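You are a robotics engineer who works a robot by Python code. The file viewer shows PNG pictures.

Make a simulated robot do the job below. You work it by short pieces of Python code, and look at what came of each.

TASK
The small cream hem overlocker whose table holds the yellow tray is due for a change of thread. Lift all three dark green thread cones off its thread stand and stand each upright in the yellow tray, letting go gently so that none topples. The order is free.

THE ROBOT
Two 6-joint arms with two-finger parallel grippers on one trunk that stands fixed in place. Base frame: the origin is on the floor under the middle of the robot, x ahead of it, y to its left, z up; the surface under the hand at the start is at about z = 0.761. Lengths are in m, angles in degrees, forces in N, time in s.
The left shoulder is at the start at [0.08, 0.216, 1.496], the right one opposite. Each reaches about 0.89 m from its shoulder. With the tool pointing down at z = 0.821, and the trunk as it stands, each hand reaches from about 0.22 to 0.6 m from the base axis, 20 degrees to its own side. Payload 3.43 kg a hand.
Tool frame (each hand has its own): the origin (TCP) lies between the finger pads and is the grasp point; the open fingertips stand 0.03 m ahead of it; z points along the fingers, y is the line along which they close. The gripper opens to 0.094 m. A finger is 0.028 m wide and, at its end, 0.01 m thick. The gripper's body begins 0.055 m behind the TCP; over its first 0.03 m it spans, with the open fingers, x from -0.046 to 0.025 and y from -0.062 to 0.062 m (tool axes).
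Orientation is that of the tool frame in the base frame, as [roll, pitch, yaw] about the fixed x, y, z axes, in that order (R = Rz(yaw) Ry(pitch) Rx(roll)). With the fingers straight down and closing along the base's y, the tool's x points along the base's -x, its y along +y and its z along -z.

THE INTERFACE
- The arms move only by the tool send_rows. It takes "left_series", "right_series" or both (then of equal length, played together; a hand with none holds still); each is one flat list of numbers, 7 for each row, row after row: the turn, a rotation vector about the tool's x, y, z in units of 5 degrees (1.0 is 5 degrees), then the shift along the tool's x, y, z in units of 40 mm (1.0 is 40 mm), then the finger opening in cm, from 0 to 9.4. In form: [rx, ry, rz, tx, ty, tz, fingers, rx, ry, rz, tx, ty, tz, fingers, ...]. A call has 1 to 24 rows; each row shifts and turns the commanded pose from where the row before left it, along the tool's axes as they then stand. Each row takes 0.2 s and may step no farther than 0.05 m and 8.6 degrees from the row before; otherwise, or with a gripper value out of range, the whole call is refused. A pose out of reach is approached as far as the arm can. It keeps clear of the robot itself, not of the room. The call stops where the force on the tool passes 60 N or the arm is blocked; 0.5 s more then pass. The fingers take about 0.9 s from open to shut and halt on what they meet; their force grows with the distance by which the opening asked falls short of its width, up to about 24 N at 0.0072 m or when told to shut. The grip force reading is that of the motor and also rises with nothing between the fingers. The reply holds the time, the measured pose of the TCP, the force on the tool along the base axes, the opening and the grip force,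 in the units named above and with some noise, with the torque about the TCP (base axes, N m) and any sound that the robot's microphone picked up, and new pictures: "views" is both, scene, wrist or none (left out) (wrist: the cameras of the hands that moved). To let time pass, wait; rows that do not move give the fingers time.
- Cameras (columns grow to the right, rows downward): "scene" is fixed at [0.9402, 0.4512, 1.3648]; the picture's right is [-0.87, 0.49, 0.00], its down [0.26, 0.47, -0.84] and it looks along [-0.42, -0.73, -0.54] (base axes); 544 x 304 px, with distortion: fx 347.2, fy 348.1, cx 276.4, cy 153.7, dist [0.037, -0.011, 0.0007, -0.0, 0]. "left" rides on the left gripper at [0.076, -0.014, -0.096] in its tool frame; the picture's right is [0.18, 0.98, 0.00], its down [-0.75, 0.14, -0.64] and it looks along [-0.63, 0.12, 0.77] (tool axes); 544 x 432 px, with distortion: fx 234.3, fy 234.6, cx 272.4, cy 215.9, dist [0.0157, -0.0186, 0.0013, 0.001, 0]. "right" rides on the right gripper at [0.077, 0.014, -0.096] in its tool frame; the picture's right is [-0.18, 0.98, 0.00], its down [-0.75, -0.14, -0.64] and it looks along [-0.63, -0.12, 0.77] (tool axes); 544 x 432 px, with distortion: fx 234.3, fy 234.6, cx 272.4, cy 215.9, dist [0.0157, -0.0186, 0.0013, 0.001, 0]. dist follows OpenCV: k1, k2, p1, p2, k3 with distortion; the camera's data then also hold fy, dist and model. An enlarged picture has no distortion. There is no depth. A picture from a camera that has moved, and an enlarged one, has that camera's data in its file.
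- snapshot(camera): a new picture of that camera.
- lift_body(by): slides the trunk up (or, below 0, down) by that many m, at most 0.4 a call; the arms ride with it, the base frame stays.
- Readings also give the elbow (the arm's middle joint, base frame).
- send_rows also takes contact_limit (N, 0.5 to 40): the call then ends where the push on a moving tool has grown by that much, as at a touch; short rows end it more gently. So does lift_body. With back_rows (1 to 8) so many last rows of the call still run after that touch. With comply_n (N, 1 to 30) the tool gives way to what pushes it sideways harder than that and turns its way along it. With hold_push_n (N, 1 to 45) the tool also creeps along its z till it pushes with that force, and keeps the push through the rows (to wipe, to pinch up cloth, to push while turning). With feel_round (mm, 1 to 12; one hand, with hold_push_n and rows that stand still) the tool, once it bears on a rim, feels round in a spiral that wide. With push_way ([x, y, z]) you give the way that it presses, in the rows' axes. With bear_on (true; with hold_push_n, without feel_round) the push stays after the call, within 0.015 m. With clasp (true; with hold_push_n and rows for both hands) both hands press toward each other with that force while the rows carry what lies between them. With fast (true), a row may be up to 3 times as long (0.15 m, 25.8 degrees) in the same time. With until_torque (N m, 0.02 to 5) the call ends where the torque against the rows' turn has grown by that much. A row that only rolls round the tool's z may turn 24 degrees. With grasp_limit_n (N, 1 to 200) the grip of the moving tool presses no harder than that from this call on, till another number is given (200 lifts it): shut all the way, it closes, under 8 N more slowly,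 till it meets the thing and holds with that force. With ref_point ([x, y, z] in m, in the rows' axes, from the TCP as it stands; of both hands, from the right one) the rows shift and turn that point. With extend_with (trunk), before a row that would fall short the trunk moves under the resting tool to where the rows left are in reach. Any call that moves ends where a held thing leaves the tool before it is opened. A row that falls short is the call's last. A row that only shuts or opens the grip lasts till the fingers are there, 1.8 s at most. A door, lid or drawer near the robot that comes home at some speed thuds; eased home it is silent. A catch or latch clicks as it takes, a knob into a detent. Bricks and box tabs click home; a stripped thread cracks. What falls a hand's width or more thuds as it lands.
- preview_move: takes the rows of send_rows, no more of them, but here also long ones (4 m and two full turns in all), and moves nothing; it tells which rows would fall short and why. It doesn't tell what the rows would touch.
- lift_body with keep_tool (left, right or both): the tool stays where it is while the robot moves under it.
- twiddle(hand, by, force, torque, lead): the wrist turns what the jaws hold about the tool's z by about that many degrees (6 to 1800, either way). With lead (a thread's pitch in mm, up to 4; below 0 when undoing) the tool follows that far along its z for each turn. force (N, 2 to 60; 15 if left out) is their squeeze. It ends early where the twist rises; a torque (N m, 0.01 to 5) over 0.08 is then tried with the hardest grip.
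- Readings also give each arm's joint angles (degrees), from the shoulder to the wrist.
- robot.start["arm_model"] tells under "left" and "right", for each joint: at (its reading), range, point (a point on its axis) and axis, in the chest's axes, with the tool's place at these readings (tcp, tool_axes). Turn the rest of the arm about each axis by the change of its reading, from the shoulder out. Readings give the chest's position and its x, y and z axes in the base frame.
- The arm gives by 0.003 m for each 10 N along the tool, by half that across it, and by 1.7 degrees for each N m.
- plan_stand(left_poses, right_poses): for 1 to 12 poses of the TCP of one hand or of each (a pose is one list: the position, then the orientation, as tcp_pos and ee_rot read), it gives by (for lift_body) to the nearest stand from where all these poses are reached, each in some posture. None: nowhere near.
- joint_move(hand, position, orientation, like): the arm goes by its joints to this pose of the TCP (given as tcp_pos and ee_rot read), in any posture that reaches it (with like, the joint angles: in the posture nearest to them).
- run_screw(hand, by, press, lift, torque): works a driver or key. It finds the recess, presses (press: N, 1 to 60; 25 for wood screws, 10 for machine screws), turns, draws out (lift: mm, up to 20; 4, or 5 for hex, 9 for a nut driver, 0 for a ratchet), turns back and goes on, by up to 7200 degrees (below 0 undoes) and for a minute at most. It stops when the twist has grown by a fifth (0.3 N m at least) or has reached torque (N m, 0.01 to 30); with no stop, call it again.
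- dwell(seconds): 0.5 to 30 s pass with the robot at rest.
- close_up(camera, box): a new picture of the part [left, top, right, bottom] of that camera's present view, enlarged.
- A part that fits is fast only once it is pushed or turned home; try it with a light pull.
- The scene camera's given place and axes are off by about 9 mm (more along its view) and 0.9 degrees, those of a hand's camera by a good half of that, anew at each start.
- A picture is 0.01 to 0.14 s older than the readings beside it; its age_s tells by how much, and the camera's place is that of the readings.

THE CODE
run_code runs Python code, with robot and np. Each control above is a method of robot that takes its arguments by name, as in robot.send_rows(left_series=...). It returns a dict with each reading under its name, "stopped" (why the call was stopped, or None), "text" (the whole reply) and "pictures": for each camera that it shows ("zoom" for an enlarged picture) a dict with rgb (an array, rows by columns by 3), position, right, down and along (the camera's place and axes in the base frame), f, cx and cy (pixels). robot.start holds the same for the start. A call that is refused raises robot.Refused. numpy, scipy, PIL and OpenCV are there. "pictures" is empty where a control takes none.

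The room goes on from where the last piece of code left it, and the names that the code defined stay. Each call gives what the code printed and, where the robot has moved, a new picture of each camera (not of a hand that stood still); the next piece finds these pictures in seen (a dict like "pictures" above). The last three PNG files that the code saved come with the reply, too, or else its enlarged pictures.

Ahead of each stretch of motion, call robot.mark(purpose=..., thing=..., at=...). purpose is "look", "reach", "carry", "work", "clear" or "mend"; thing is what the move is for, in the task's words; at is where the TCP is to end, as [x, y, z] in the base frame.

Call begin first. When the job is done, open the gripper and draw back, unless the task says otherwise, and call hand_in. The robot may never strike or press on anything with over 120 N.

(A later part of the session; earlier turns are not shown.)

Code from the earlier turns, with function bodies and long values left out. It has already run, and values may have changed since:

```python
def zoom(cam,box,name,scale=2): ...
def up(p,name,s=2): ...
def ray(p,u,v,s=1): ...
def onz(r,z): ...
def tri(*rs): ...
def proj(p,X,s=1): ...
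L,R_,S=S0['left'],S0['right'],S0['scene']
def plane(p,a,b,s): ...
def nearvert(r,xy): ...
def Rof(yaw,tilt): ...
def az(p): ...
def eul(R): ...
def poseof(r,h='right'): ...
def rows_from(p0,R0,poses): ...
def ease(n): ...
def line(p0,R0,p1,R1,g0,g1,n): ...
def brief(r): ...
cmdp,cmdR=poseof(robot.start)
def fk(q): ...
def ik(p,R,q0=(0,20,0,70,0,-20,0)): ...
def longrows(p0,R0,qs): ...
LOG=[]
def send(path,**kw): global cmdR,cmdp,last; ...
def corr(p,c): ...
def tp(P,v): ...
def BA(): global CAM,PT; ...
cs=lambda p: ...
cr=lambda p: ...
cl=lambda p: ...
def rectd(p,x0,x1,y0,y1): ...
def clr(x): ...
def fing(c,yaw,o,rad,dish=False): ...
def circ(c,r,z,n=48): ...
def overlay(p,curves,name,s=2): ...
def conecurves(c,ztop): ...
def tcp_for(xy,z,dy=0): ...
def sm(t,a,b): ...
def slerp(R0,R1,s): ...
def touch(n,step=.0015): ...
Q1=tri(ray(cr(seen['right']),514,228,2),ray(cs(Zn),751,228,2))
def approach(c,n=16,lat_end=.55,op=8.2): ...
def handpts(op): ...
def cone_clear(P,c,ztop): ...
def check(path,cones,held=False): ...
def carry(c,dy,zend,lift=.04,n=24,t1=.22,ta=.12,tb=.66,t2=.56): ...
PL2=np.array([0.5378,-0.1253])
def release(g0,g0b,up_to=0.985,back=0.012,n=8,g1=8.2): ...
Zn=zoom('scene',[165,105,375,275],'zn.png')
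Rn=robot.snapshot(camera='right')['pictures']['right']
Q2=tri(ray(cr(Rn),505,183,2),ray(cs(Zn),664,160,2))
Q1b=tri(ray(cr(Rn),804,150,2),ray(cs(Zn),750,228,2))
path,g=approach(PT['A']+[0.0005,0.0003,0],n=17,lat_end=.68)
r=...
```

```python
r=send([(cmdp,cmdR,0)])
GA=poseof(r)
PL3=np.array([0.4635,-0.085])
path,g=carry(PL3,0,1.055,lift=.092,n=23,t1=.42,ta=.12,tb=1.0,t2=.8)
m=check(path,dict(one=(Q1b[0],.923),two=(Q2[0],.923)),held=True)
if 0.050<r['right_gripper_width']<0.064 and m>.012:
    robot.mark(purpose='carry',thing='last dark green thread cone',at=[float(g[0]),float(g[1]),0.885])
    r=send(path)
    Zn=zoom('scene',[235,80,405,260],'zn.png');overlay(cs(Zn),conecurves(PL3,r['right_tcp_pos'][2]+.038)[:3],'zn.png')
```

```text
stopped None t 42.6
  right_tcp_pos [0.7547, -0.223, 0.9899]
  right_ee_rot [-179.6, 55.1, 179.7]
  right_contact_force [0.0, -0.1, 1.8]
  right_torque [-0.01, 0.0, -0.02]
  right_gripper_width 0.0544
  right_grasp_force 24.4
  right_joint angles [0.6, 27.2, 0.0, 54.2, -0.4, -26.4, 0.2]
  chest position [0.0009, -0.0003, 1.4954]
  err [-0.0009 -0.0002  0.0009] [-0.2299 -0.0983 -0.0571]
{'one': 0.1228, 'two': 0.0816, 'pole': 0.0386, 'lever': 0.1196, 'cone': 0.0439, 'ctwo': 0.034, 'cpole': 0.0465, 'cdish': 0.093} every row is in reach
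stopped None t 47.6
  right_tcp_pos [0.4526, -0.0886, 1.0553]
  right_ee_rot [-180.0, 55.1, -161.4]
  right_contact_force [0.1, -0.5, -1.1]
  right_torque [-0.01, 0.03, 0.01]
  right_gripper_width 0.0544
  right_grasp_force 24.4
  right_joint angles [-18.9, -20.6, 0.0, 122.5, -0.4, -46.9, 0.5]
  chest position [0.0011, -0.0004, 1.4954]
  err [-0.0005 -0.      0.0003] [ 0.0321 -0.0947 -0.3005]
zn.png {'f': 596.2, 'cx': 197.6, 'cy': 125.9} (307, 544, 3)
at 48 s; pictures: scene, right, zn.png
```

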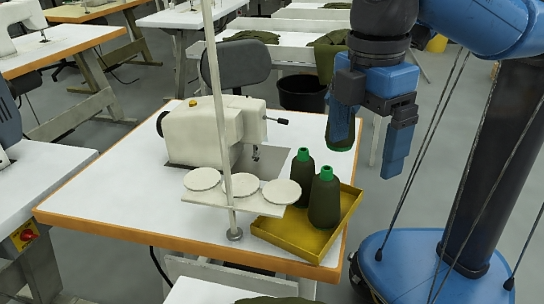

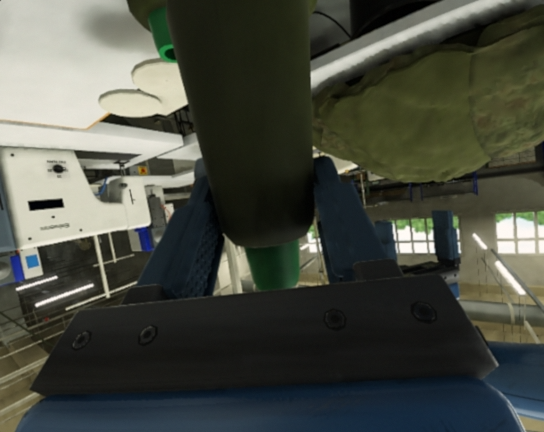

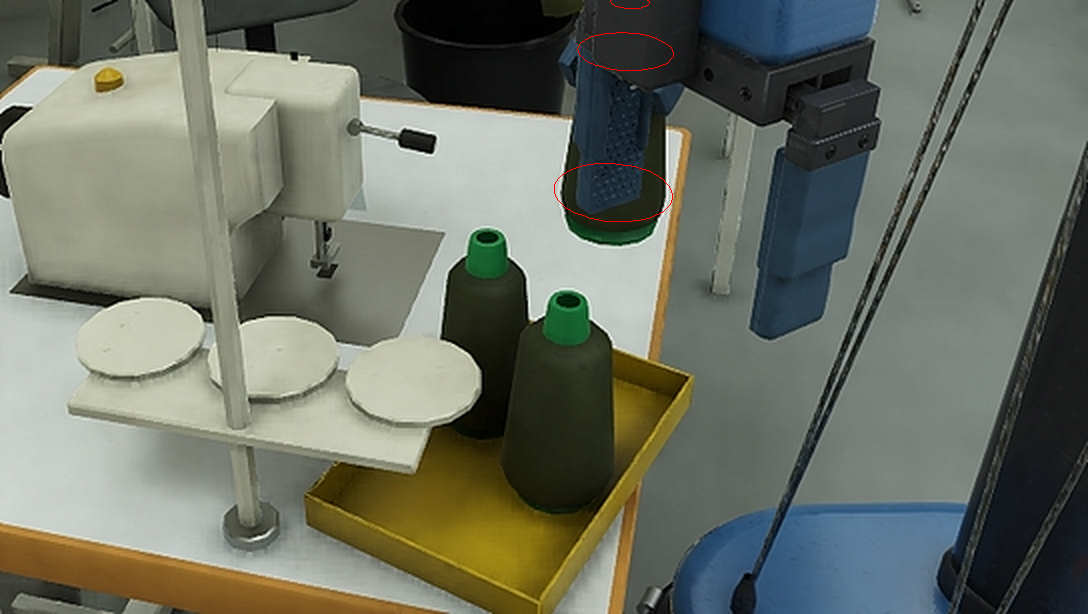

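```python
path=line(cmdp,cmdR,np.r_[cmdp[:2],0.895],cmdR,0,0,13)
if check(path,dict(one=(Q1b[0],.923),two=(Q2[0],.923)),held=True)>.004:
    r=send(path)
    if not r['stopped'] and r['right_contact_force'][2]<0.5: r=touch(11)
Zn=zoom('scene',[255,120,385,250],'zn.png');overlay(cs(Zn),conecurves(PL3,.923)[:3],'zn.png')
```

```text
{'one': 0.0344, 'two': 0.0115, 'pole': 0.2357, 'lever': 0.1225, 'cone': 0.0104, 'ctwo': 0.007, 'cpole': 0.2308, 'cdish': 0.0757} every row is in reach
stopped None t 50.5
  right_tcp_pos [0.4528, -0.0896, 0.8967]
  right_ee_rot [-180.0, 55.1, -161.4]
  right_contact_force [-0.7, 0.6, -0.6]
  right_torque [0.0, -0.01, 0.04]
  right_gripper_width 0.0544
  right_grasp_force 24.5
  right_joint angles [-18.8, -16.6, 0.0, 90.3, -0.5, -18.5, 0.6]
  chest position [0.0012, -0.0004, 1.4954]
  err [-0.0003 -0.001   0.0017] [ 0.0321 -0.0947 -0.3005]
stopped stopped in row 8 (right hand): the force on the tool changed by as much as was asked; the commanded pose now lies on the row's line, as far along as the tool got t 52.6
  right_tcp_pos [0.4538, -0.0893, 0.8857]
  right_ee_rot [-180.0, 55.1, -161.4]
  right_contact_force [-1.4, -0.2, 0.8]
  right_torque [-0.02, 0.03, 0.01]
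  right_gripper_width 0.0544
  right_grasp_force 24.1
  right_joint angles [-18.9, -16.1, 0.0, 88.0, -0.8, -16.9, 0.9]
  chest position [0.001, -0.0004, 1.4954]
  err [ 0.0007 -0.0007  0.0072] [ 0.0321 -0.0947 -0.3005]
zn.png {'f': 824.8, 'cx': 168.9, 'cy': 79.7} (307, 544, 3)
at 53 s; pictures: scene, right, zn.png
```

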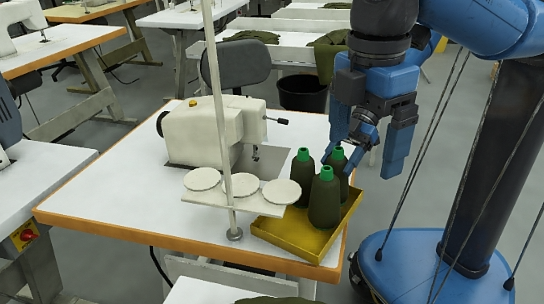

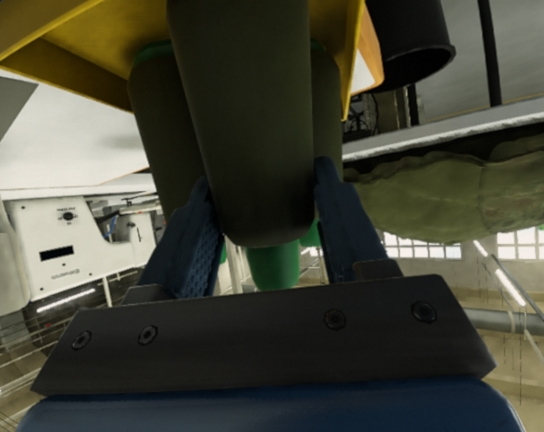

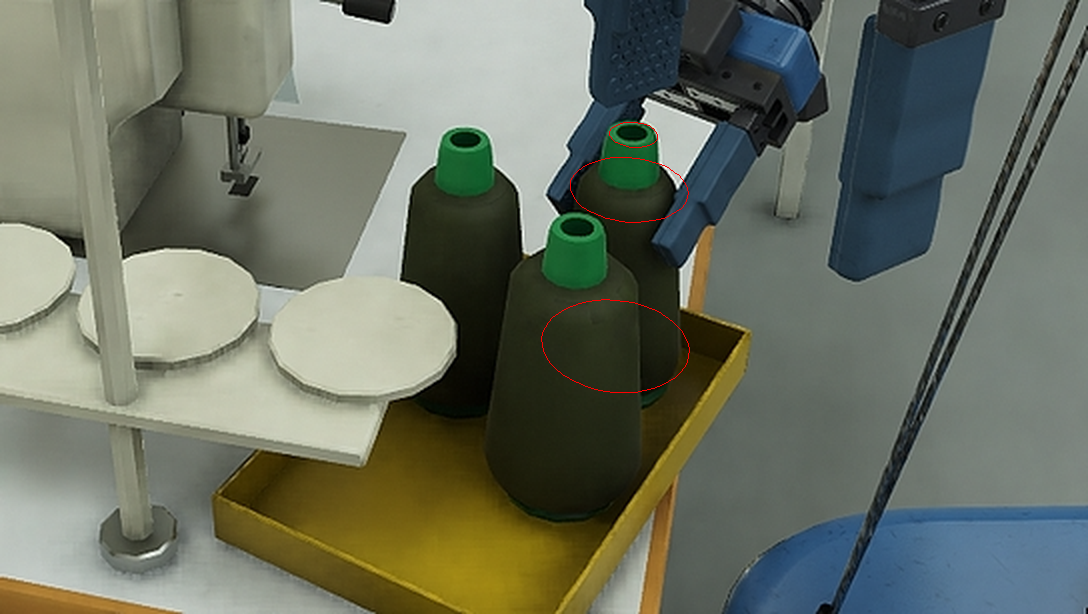

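```python
path,e=release(5.6,6.5,up_to=1.06,back=.03,n=11,g1=9.4)
if check(path,dict(one=(Q1b[0],.923),two=(Q2[0],.923)))>.006:
    robot.mark(purpose='clear',thing='last dark green thread cone',at=[float(x) for x in e])
    r=send(path)
Zn=zoom('scene',[235,130,375,275],'zn.png')
overlay(cs(Zn),[[PT[k] for k in('F','Lf','N','Rr','F')]]+[circ(c,rr,z) for c in (Q1b[0],Q2[0],PL3) for rr,z in((.012,.923),(.029,.762))],'zn.png')
up(robot.snapshot(camera='scene')['pictures']['scene'],'s.png')
print([l for x in LOG for l in x['text'].splitlines() if not l.startswith(('time','left_','right_','trunk','chest'))])
```

```text
{'one': 0.0325, 'two': 0.0093, 'pole': 0.2349, 'lever': 0.1212} every row is in reach
stopped None t 55.8
  right_tcp_pos [0.4251, -0.0986, 1.0606]
  right_ee_rot [-179.9, 55.0, -160.9]
  right_contact_force [0.2, 0.3, -0.3]
  right_torque [0.02, -0.01, 0.0]
  right_gripper_width 0.0942
  right_grasp_force 0.1
  right_joint angles [-18.6, -25.4, 0.0, 126.8, 0.3, -46.4, -0.5]
  chest position [0.0009, -0.0004, 1.4954]
  err [-0.0003  0.0003  0.0006] [-0.0865  0.0761  0.418 ]
zn.png {'f': 740.8, 'cx': 211.1, 'cy': 50.3} (307, 544, 3)
["right joints allow a turn about the tool's z of: [170.0, -170.0]", "right joints allow a turn about the tool's z of: [170.0, -170.0]", "right joints allow a turn about the tool's z of: [170.0, -170.0]", "right joints allow a turn about the tool's z of: [170.0, -170.0]", "right joints allow a turn about the tool's z of: [170.0, -170.0]", "right joints allow a turn about the tool's z of: [170.0, -170.0]", "right joints allow a turn about the tool's z of: [160.0, -180.0]", "right joints allow a turn about the tool's z of: [160.0, -190.0]", "stopped in row 11 (right hand): the force on the tool changed by as much as was asked; the commanded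 pose now lies on the row's line, as far along as the tool got", "right joints allow a turn about the tool's z of: [160.0, -180.0]", "right joints allow a turn about the tool's z of: [170.0, -170.0]", "right joints allow a turn about the tool's z of: [170.0, -170.0]", "right joints allow a turn about the tool's z of: [180.0, -170.0]", "right joints allow a turn about the tool's z of: [180.0, -170.0]", "stopped in row 8 (right hand): the force on the tool changed by as much as was asked; the commanded pose now lies on the row's line, as far along as the tool got", "right joints allow a turn about the tool's z of: [170.0, -170.0]", "right joints allow a turn about the tool's z of: [170.0, -170.0]", "right joints allow a turn about the tool's z of: [170.0, -170.0]", "right joints allow a turn about the tool's z of: [170.0, -170.0]", "right joints allow a turn about the tool's z of: [170.0, -170.0]", "right joints allow a turn about the tool's z of: [170.0, -170.0]", "stopped in row 8 (right hand): the force on the tool changed by as much as was asked; the commanded pose now lies on the row's line, as far along as the tool got", "right joints allow a turn about the tool's z of: [170.0, -170.0]"]
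at 56 s; pictures: scene, right, zn.png, s.png
```

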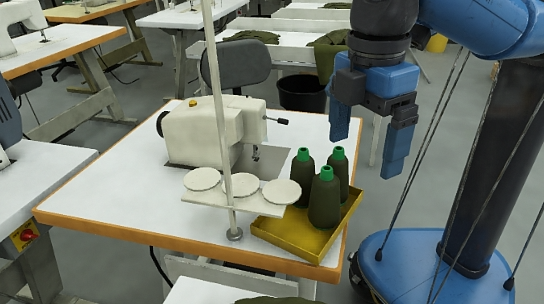

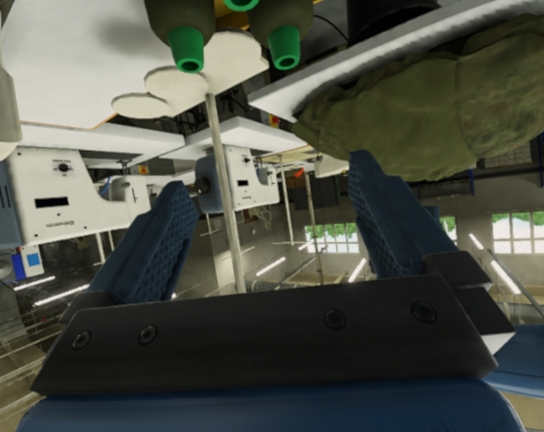

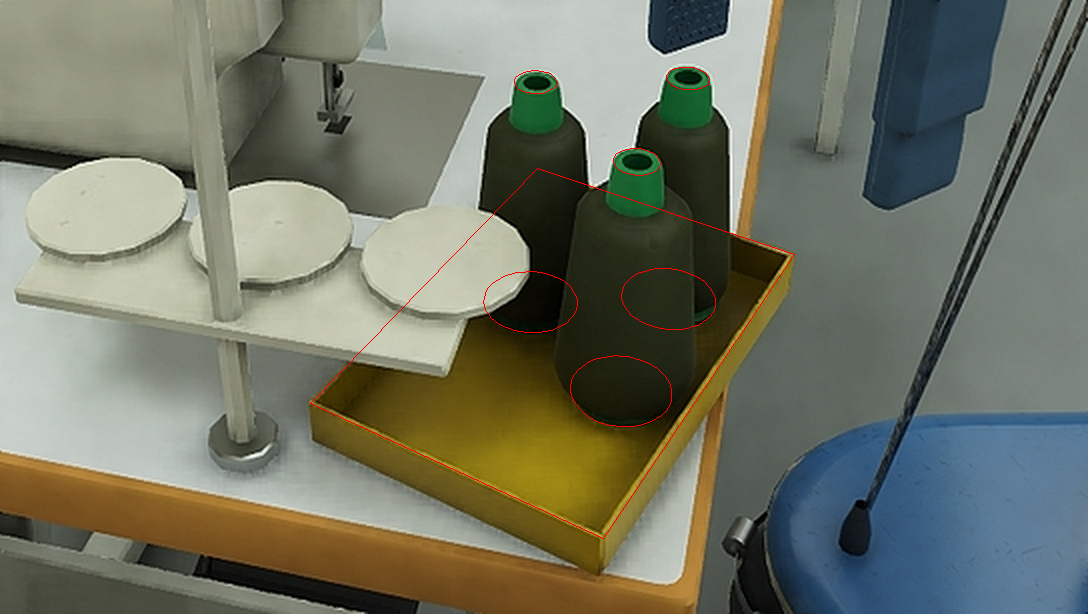

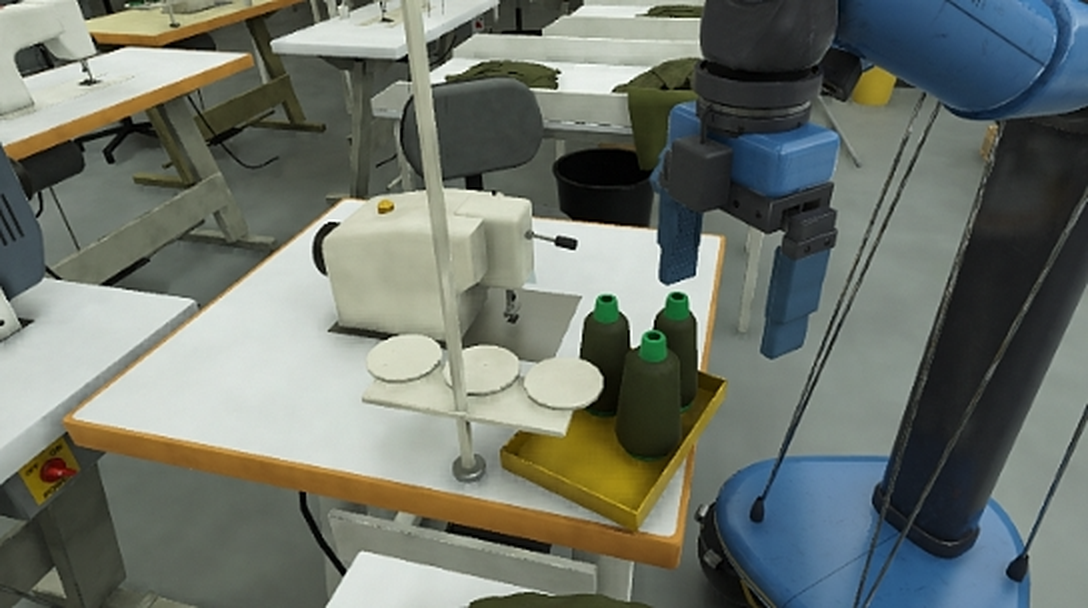

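Request:
hand_in()

```text
Handed in.
```

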